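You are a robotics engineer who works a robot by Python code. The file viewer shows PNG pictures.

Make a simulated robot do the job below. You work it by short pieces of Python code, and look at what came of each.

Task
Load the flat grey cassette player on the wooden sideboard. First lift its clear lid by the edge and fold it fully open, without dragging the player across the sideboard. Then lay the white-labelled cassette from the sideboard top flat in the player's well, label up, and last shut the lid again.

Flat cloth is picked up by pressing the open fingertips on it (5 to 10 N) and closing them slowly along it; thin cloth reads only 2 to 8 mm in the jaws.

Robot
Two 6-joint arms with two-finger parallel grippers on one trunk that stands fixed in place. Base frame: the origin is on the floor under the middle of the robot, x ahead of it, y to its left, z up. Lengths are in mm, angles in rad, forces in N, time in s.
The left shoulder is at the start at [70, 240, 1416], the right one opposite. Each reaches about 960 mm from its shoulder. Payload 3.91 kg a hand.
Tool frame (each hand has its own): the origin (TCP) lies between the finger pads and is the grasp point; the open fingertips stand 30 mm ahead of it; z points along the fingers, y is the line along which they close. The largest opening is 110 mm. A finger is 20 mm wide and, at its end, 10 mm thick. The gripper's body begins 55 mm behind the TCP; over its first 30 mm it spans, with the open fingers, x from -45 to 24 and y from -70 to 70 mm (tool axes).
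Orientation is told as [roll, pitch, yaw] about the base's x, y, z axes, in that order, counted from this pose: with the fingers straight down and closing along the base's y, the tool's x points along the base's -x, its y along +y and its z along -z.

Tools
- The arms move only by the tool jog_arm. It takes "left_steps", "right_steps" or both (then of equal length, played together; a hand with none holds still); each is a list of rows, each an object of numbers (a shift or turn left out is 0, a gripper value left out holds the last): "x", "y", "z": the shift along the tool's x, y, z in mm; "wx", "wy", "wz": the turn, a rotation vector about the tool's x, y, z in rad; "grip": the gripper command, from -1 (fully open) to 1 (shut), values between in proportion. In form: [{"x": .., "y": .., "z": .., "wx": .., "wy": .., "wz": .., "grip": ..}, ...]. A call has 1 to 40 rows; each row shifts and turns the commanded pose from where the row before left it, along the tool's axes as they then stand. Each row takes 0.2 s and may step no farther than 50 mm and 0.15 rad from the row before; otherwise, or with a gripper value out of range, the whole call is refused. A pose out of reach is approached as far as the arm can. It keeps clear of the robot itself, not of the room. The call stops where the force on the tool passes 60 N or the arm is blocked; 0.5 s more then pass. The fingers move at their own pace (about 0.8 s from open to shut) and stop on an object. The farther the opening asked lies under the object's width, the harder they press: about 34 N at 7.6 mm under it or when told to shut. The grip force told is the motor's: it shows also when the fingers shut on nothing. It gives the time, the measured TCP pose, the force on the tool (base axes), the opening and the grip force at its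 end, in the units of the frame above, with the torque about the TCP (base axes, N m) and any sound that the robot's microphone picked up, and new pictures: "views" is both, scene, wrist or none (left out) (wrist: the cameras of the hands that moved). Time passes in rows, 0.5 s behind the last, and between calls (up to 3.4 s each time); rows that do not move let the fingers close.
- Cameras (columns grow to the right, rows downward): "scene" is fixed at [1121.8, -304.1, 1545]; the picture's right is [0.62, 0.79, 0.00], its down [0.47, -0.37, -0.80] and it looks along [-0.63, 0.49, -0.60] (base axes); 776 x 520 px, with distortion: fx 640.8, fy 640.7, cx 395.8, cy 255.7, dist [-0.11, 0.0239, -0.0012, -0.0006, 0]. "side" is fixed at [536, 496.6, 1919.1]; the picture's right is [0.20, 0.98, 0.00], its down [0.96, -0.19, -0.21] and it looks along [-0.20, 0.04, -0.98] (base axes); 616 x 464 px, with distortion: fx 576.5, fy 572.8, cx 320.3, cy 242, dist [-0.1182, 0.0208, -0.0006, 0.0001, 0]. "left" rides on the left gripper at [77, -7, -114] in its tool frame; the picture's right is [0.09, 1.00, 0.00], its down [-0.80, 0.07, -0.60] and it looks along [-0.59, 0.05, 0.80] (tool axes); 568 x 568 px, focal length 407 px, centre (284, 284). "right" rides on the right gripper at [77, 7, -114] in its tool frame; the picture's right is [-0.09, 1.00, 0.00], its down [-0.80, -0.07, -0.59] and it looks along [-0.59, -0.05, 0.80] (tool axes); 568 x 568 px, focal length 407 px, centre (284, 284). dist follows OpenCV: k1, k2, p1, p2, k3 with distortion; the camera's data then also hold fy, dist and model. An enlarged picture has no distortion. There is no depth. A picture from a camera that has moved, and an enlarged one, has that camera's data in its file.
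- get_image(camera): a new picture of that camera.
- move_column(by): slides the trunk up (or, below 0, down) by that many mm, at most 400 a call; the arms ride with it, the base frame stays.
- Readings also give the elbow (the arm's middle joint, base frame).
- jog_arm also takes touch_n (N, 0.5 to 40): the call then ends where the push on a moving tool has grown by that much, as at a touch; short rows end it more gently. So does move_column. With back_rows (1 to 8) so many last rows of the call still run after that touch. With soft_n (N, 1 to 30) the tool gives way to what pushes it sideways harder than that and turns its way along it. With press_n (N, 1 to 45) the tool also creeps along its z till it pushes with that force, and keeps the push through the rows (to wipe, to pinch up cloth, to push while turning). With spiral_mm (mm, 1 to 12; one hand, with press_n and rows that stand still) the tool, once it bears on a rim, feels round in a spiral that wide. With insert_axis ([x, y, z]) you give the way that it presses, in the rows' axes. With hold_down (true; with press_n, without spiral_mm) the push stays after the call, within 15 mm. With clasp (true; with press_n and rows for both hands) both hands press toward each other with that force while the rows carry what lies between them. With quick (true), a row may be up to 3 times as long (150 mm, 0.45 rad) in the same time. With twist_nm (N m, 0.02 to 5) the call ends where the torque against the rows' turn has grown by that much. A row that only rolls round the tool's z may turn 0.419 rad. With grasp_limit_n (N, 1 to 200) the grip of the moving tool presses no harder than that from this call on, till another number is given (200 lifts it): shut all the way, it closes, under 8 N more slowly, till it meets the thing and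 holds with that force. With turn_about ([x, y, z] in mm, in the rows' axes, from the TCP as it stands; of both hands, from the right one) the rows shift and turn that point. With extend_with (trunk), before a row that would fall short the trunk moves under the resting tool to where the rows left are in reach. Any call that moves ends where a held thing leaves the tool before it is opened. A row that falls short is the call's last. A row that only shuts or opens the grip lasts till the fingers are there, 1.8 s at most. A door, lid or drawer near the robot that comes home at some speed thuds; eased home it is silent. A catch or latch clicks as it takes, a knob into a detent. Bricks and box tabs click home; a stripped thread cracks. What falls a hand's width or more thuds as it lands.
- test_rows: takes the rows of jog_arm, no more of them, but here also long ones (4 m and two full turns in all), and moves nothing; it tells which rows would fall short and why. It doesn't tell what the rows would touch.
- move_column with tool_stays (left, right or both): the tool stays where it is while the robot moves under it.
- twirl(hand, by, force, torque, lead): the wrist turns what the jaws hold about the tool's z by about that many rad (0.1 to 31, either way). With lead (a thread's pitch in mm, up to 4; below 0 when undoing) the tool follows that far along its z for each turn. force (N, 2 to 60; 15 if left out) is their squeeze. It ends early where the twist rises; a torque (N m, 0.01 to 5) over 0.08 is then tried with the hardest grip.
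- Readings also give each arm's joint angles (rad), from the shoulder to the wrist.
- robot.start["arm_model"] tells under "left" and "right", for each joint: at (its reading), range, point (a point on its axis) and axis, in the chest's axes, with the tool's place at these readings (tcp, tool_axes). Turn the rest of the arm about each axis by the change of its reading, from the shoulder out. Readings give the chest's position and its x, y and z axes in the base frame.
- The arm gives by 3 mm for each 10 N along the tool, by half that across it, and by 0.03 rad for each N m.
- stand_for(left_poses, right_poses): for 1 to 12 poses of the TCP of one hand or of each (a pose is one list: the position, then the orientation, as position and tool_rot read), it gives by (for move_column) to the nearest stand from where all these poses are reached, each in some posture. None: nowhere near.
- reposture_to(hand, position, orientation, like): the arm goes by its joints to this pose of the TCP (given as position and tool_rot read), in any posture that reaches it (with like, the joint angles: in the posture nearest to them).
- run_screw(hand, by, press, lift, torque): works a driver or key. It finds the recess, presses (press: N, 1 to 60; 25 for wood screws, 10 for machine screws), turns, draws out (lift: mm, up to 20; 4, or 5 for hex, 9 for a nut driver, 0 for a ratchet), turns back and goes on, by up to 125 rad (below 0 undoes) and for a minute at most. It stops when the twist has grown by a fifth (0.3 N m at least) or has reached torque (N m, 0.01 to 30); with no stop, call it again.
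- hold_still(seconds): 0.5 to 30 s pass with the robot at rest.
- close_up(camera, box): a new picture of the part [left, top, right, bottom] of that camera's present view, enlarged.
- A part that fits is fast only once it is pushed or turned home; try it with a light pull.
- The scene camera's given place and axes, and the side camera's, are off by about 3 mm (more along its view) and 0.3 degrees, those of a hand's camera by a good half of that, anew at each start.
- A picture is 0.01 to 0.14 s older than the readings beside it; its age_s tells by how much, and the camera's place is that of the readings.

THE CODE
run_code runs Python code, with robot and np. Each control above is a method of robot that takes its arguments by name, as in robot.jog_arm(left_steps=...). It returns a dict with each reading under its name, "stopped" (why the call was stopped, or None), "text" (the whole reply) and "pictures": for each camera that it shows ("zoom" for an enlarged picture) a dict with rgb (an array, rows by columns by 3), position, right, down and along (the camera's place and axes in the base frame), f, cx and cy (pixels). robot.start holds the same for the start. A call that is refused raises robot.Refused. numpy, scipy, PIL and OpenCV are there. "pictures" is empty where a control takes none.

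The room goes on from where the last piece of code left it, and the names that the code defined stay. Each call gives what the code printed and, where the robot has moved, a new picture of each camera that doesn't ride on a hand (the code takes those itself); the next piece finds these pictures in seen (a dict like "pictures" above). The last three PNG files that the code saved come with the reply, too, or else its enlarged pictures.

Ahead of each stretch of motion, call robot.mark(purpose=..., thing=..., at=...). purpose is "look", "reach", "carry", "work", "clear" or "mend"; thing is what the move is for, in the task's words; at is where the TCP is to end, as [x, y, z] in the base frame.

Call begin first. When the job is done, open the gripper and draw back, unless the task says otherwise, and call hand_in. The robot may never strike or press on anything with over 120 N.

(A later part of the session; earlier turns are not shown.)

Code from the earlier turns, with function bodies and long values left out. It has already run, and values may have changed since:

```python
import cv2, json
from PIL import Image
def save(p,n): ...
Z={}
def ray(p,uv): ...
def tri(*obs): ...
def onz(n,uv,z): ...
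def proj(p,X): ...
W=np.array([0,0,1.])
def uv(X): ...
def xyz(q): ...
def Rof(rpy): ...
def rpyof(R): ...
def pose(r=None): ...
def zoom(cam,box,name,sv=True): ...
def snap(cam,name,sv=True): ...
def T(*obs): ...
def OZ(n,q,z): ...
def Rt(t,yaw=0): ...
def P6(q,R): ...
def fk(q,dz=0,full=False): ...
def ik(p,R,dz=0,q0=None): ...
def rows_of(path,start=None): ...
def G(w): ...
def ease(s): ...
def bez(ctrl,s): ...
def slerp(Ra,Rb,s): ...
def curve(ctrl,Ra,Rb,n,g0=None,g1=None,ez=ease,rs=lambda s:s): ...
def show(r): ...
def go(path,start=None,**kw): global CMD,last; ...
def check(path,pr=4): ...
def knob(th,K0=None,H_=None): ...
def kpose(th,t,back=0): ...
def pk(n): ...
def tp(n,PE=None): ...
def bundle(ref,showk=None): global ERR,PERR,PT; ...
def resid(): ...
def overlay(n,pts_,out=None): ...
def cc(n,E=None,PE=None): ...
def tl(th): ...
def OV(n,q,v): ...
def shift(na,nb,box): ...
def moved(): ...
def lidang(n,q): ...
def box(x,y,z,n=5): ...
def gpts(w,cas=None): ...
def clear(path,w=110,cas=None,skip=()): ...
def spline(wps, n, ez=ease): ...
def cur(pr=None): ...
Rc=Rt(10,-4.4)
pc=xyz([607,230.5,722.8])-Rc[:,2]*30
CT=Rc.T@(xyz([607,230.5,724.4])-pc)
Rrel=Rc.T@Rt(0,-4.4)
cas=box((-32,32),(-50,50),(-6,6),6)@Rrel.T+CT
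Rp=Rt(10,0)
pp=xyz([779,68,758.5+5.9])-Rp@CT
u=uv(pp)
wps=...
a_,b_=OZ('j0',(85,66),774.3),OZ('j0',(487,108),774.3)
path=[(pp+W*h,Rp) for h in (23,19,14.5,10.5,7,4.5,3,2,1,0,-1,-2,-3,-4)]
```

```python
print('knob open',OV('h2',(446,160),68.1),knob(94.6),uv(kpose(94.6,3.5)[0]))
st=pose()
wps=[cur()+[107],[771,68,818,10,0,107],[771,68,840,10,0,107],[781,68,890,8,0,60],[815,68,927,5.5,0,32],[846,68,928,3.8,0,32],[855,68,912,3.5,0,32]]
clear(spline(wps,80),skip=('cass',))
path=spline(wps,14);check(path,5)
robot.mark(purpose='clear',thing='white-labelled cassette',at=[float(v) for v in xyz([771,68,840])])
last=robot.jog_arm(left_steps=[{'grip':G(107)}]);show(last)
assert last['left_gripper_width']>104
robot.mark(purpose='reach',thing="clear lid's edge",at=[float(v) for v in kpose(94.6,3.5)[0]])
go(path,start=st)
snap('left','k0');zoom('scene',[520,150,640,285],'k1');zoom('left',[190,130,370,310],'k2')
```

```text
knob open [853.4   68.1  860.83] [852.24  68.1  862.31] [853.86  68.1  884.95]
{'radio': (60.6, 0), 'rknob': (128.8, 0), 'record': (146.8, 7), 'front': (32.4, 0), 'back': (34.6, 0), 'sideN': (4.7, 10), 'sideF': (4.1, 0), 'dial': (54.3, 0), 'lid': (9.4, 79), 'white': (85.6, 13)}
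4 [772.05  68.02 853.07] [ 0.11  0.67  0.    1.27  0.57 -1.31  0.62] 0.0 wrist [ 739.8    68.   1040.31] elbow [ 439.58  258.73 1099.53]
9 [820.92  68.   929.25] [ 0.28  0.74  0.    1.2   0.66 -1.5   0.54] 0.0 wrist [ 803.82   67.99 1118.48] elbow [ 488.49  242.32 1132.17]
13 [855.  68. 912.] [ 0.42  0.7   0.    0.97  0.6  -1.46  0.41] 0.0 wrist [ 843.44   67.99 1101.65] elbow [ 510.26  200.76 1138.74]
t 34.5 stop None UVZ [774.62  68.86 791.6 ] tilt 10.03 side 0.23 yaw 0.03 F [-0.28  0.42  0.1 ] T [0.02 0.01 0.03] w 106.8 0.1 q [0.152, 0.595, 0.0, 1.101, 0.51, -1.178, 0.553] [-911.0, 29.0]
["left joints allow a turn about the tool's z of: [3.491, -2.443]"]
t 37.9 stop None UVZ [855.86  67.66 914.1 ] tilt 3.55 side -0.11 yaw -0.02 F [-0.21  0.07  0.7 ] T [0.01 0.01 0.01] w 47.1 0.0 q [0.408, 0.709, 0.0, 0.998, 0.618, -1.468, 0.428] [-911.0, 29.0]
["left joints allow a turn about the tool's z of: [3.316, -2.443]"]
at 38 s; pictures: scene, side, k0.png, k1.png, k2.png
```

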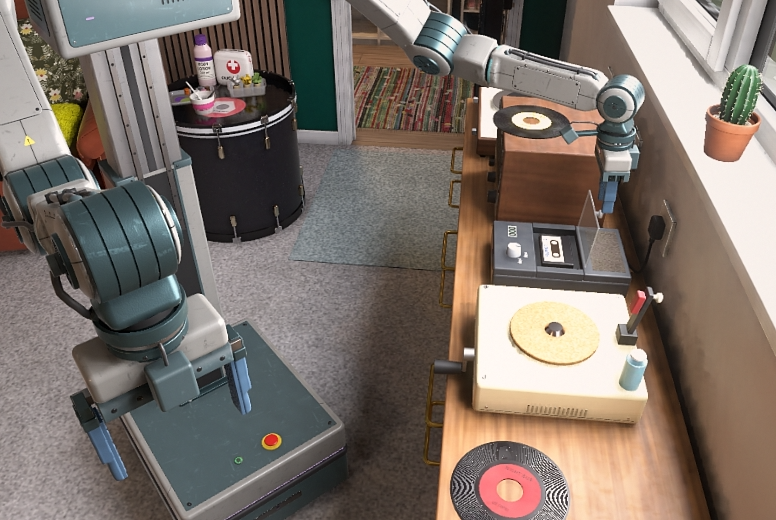

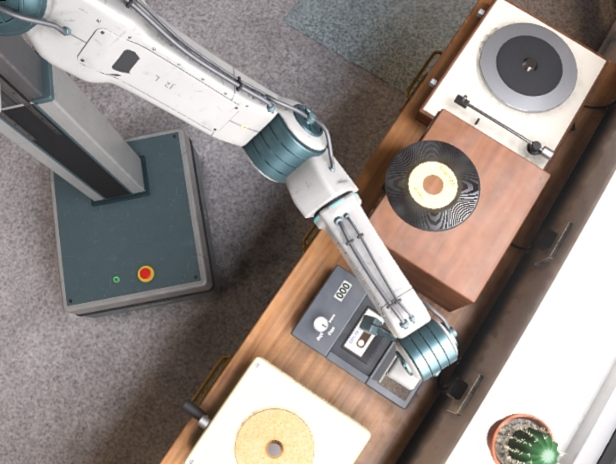

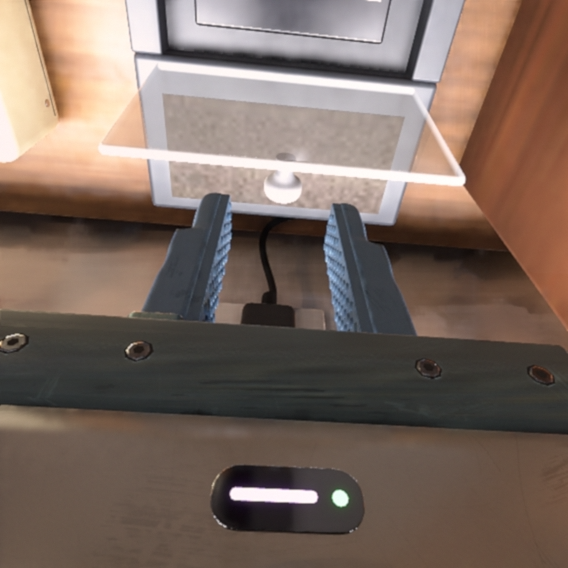

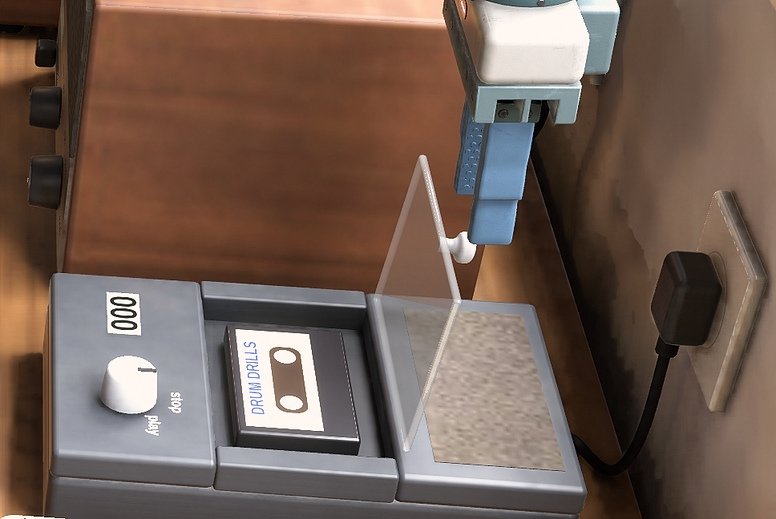

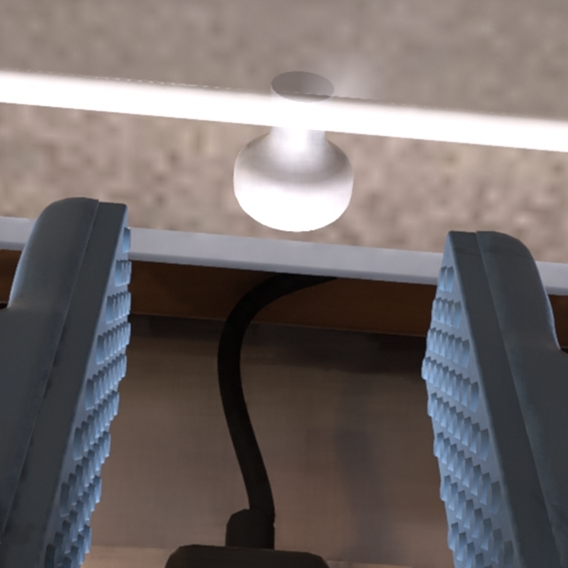

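```python
kk=OZ('k2',(293.5,181),861.5);print(kk, T(('k2',(293.5,181)),('h2',(446,160))))
p,R=pose(); Rg=Rt(3.5); KT2=np.array([2.5,0,22.5]); pg=xyz(kk)-Rg@KT2; print(uv(pg))
assert np.linalg.norm(kk-knob(94.6))<4
go(curve([p,pg],R,Rg,5,G(30),G(26)),touch_n=4)
zoom('left',[220,160,340,280],'k3');print(proj(cc('k3'),pose()[0]+pose()[1]@KT2))
zoom('scene',[540,185,640,280],'k4')
```

```text
[854.36  68.55 861.5 ] (array([854.02,  68.53, 860.85]), [0.6, 0.6])
[855.48  68.55 884.11]
t 40.0 stop None UVZ [854.38  68.44 883.1 ] tilt 3.55 side -0.17 yaw -0.02 F [ 0.71 -0.43 -0.4 ] T [0.04 0.02 0.01] w 27.8 0.1 q [0.421, 0.679, 0.0, 0.915, 0.595, -1.4, 0.393] [-911.0, 29.0]
["left joints allow a turn about the tool's z of: [3.316, -2.618]"]
[282.46 307.6 ]
at 40 s; pictures: scene, side, k3.png, k4.png
```

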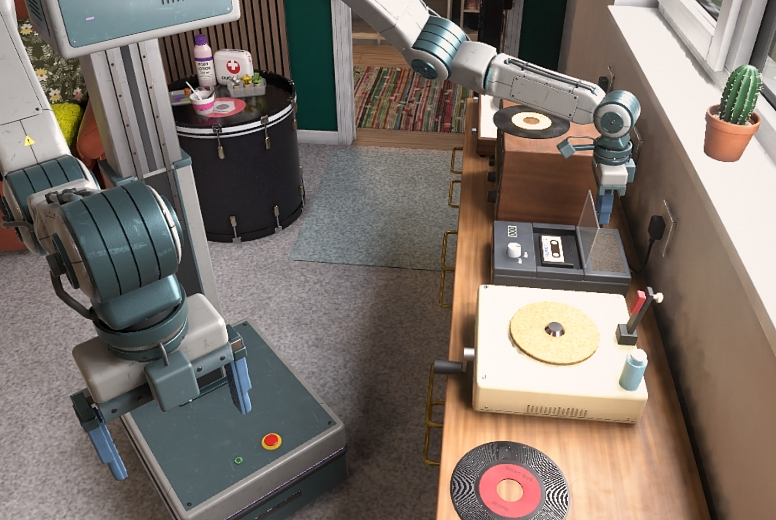

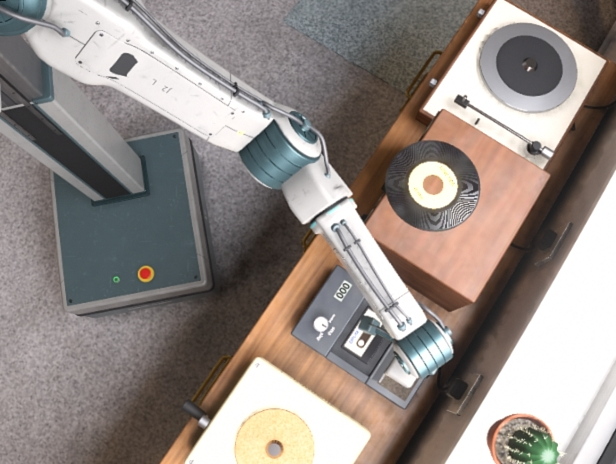

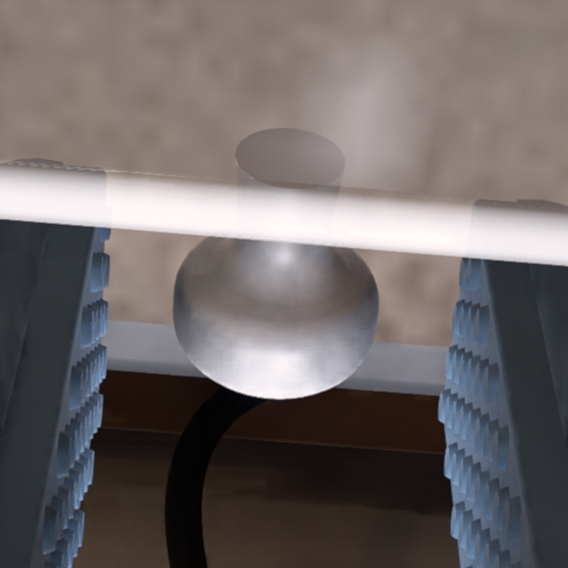

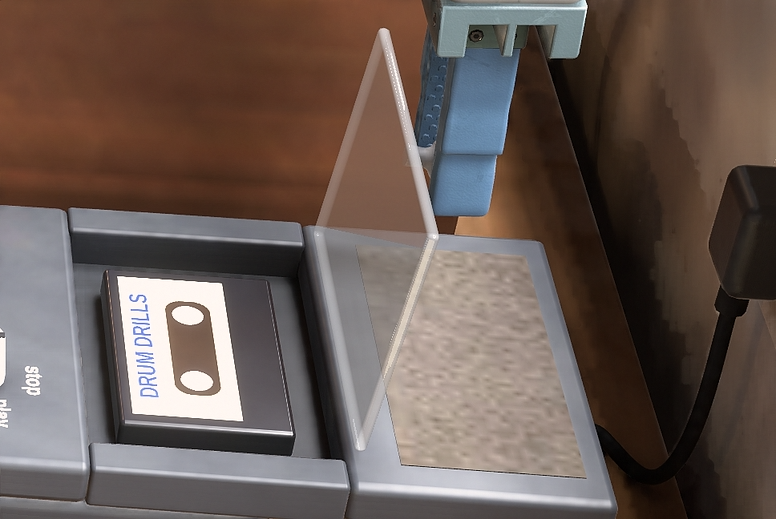

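```python
last=robot.jog_arm(left_steps=[{'grip':1}],grasp_limit_n=6);show(last)
assert 12<last['left_gripper_width']<19
KT=np.array([2.7,0,22.0])
robot.mark(purpose='work',thing='clear lid',at=[float(v) for v in kpose(0,25)[0]])
n=18
path=[kpose(th,tl(th)) for th in [94.6+(7-94.6)*ease(i/n) for i in range(1,n+1)]]
go(path,start=kpose(94.6,tl(94.6)),touch_n=6)
moved()
zoom('left',[220,160,340,280],'m0');zoom('scene',[520,215,600,280],'m1')
```

```text
t 42.0 stop None UVZ [854.16  68.09 883.1 ] tilt 3.15 side -0.23 yaw -0.14 F [-0.   -0.28 -0.7 ] T [-0.02  0.02  0.01] w 15.7 7.2 q [0.422, 0.679, 0.0, 0.911, 0.595, -1.401, 0.391] [-911.0, 29.0]
["left joints allow a turn about the tool's z of: [3.316, -2.618]"]
t 48.3 stop None UVZ [742.94  68.92 825.1 ] tilt 23.49 side -0.26 yaw -0.01 F [ 1.84  0.7  -1.4 ] T [-0.04 -0.06  0.01] w 15.8 7.2 q [-0.059, 0.62, 0.0, 1.421, 0.339, -1.08, 0.799] [-911.0, 29.0]
["left joints allow a turn about the tool's z of: [3.665, -2.094]"]
player shift mm [ 0.23 -0.06] [ 0.34 -0.22]
at 48 s; pictures: scene, side, m0.png, m1.png
```

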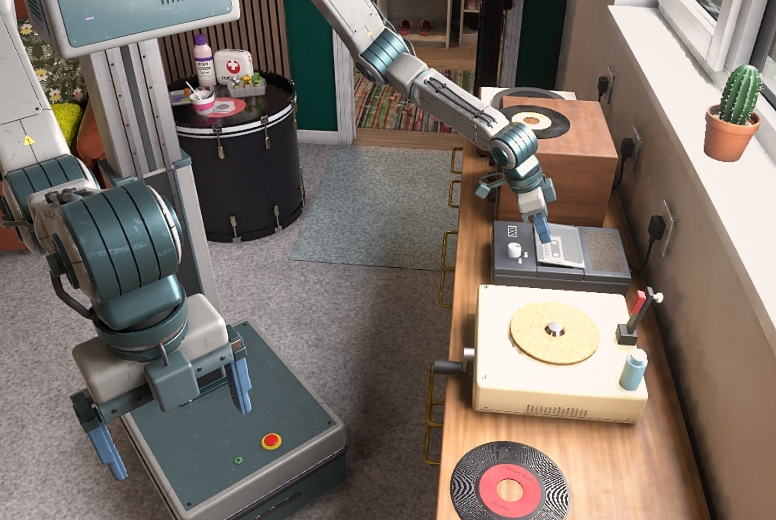

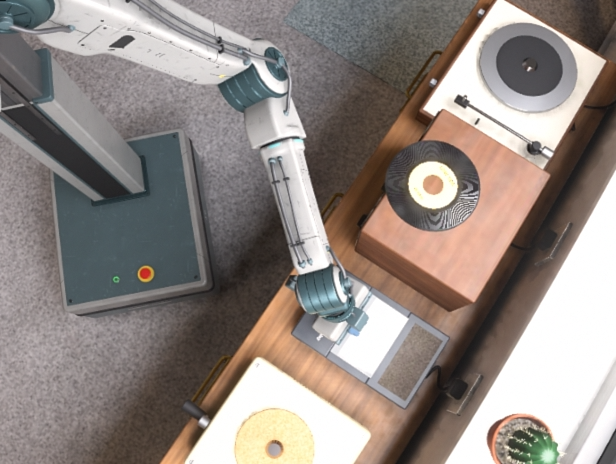

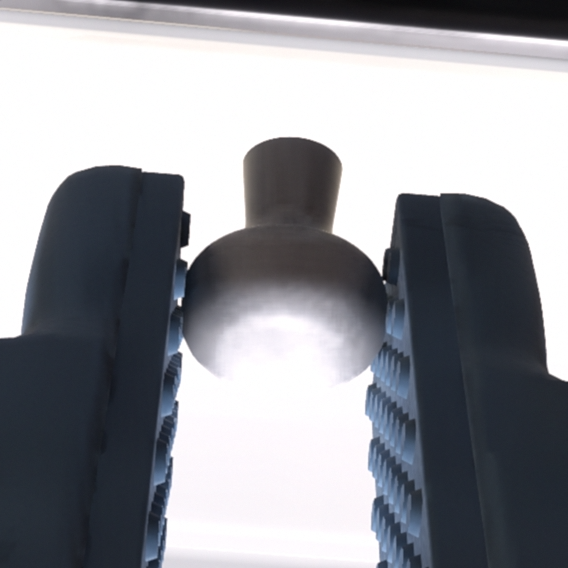

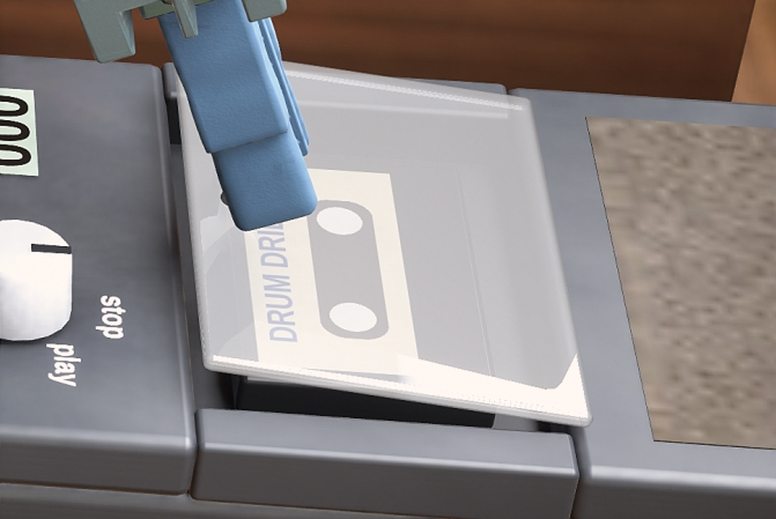

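```python
path=[kpose(th,tl(max(th,0))) for th in (6,4.8,3.6,2.6,1.8,1,0.3,-0.4,-1.1,-1.8,-2.5)]
go(path,start=CMD,touch_n=4)
zoom('scene',[520,215,600,280],'m2')
im=np.hstack([Z['a1']['rgb'][340:470,160:320],Z['m2']['rgb'][340:470,160:320]]);Image.fromarray(cv2.resize(im,None,fx=3,fy=3,interpolation=cv2.INTER_CUBIC)).save('cmp.png')
```

```text
t 50.8 stop stopped in row 10 (left hand): the force on the tool changed by as much as was asked; the commanded pose now lies on the row's line, as far along as the tool got UVZ [741.31  68.43 815.1 ] tilt 25.10 side 0.10 yaw -0.02 F [1.84 1.55 0.9 ] T [-0.01 -0.04  0.  ] w 15.7 6.8 q [-0.068, 0.6, 0.0, 1.412, 0.291, -1.047, 0.812] [-911.0, 29.0]
["left joints allow a turn about the tool's z of: [3.665, -2.094]", 'heard: thud', "stopped in row 10 (left hand): the force on the tool changed by as much as was asked; the commanded pose now lies on the row's line, as far along as the tool got"]
at 51 s; pictures: scene, side, m2.png, cmp.png
```

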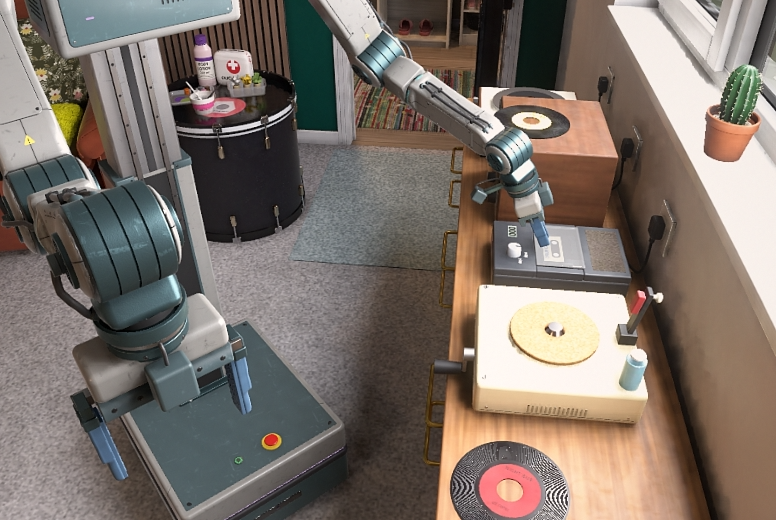

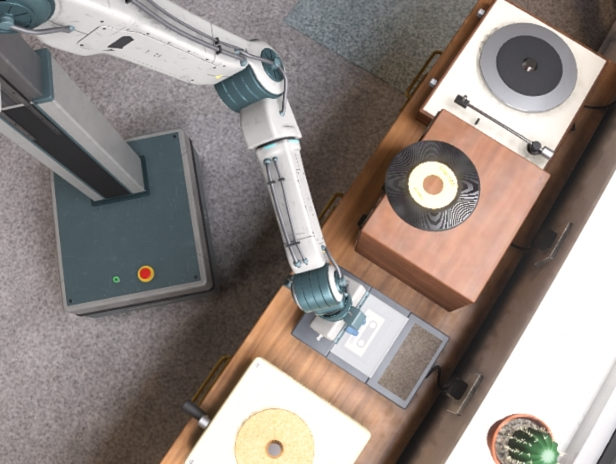

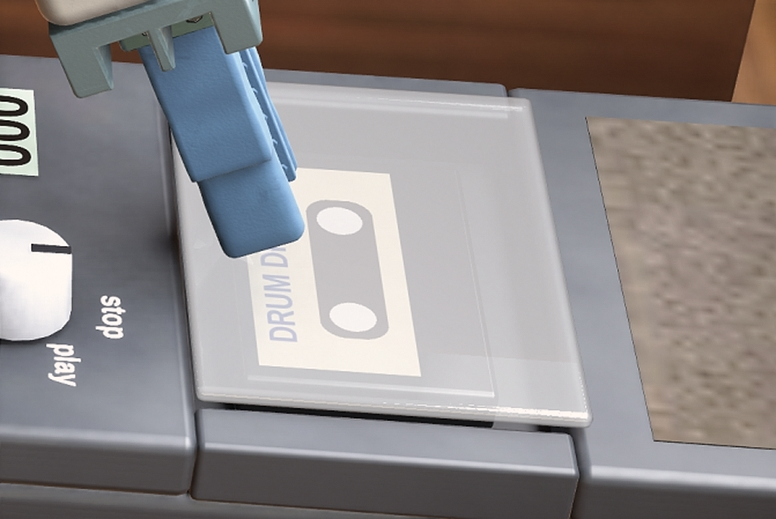

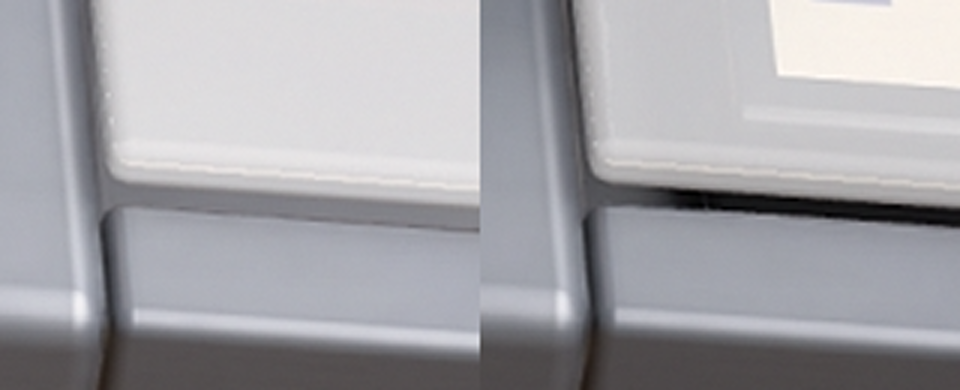

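```python
st=pose();p,R=st
end=xyz([640,75,950])
robot.mark(purpose='clear',thing='clear lid',at=[float(v) for v in end])
last=robot.jog_arm(left_steps=[{'grip':G(32)}]);show(last)
assert last['left_gripper_width']>27
path=curve([p,p-R[:,2]*60,end],R,Rt(10),9)
path=[(a_,b_,G(w)) for (a_,b_,_),w in zip(path,(32,32,45,70,95,110,110,110,110))]
clear(path,skip=('lid','cass'));check(path,5)
go(path,start=st)
moved()
zoom('side',[280,255,460,415],'n0');zoom('scene',[480,195,640,305],'n1');zoom('scene',[520,215,600,280],'n2')
print('lid shift mm',shift('a1','n2',[190,145,280,245])*.27)
```

```text
t 51.4 stop None UVZ [738.98  69.63 816.  ] tilt 25.10 side 0.10 yaw -0.02 F [0.14 0.42 1.1 ] T [-0.01  0.01 -0.01] w 31.5 0.1 q [-0.068, 0.599, 0.0, 1.414, 0.291, -1.049, 0.812] [-911.0, 29.0]
["left joints allow a turn about the tool's z of: [3.665, -2.094]"]
{'radio': (58.8, 6), 'rknob': (117.6, 0), 'record': (143.8, 7), 'front': (17.1, 0), 'back': (68.2, 0), 'sideN': (45.1, 0), 'sideF': (44.2, 0), 'dial': (26.4, 2), 'white': (99.1, 0)}
4 [695.25  70.56 886.42] [-0.15  0.73  0.    1.66  0.5  -1.31  0.89] 0.0 wrist [ 641.65   70.42 1068.7 ] elbow [ 395.49  330.37 1111.71]
8 [640.  75. 950.] [-0.26  0.9   0.    1.91  0.71 -1.44  1.06] 0.0 wrist [ 607.04   74.98 1137.12] elbow [ 415.09  378.86 1165.93]
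t 53.7 stop None UVZ [639.64  76.1  949.7 ] tilt 9.86 side -0.23 yaw 0.24 F [-0.78 -0.49  0.6 ] T [ 0.02  0.01 -0.04] w 109.7 0.2 q [-0.274, 0.918, 0.0, 1.922, 0.723, -1.431, 1.082] [-911.0, 29.0]
["left joints allow a turn about the tool's z of: [4.014, -1.92]"]
player shift mm [ 0.17 -0.02] [ 0.33 -0.23]
lid shift mm [ 0.12 -0.17]
at 54 s; pictures: scene, side, n0.png, n1.png, n2.png
```

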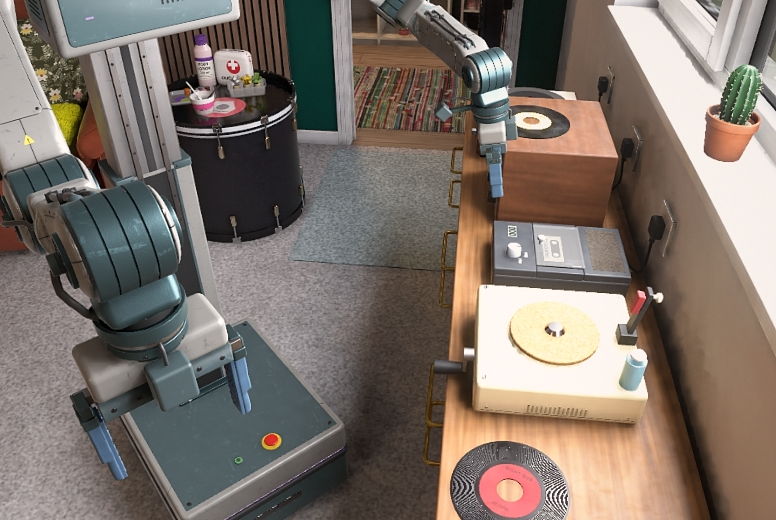

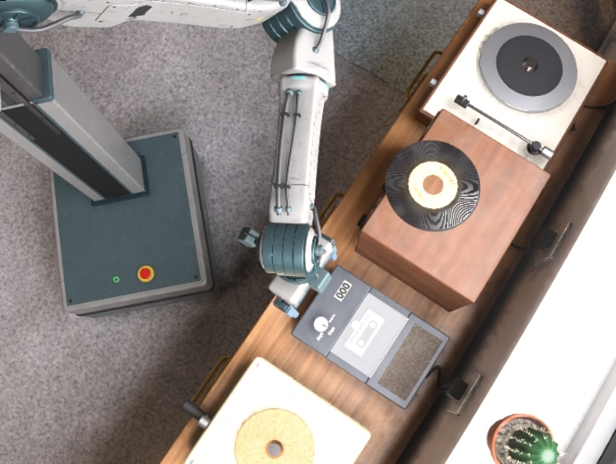

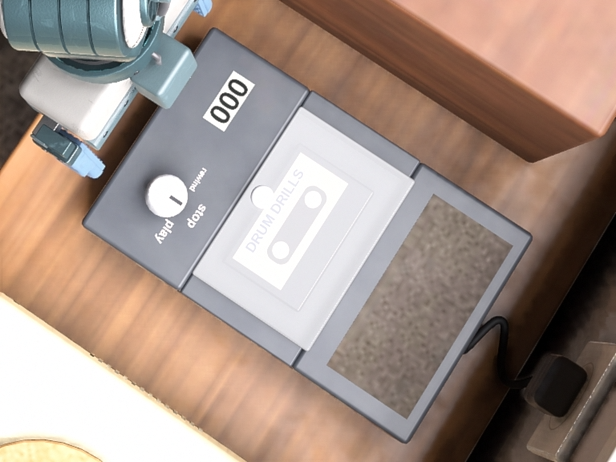

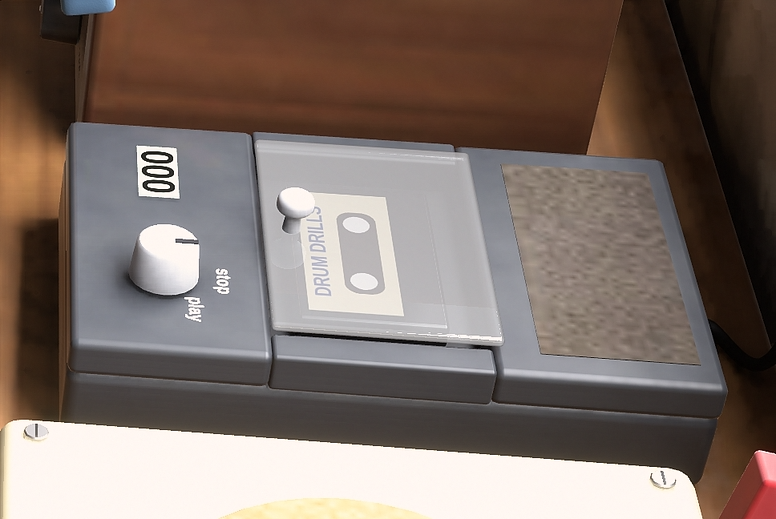

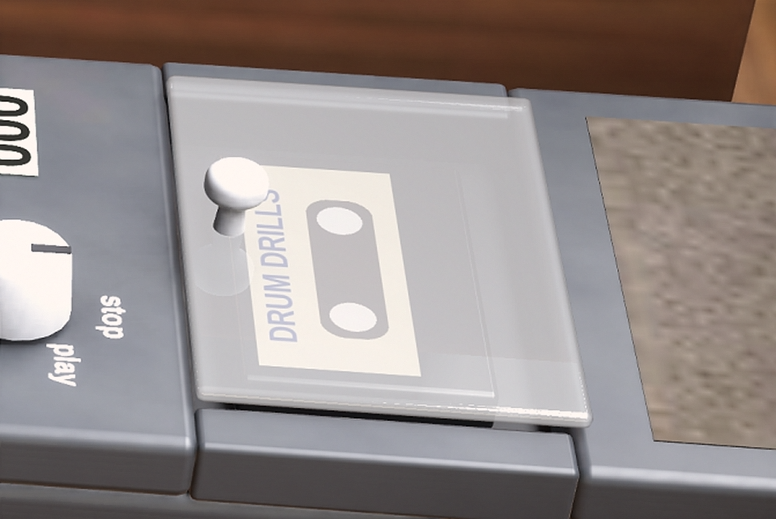

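Request:
hand_in()

```text
Handed in.
```

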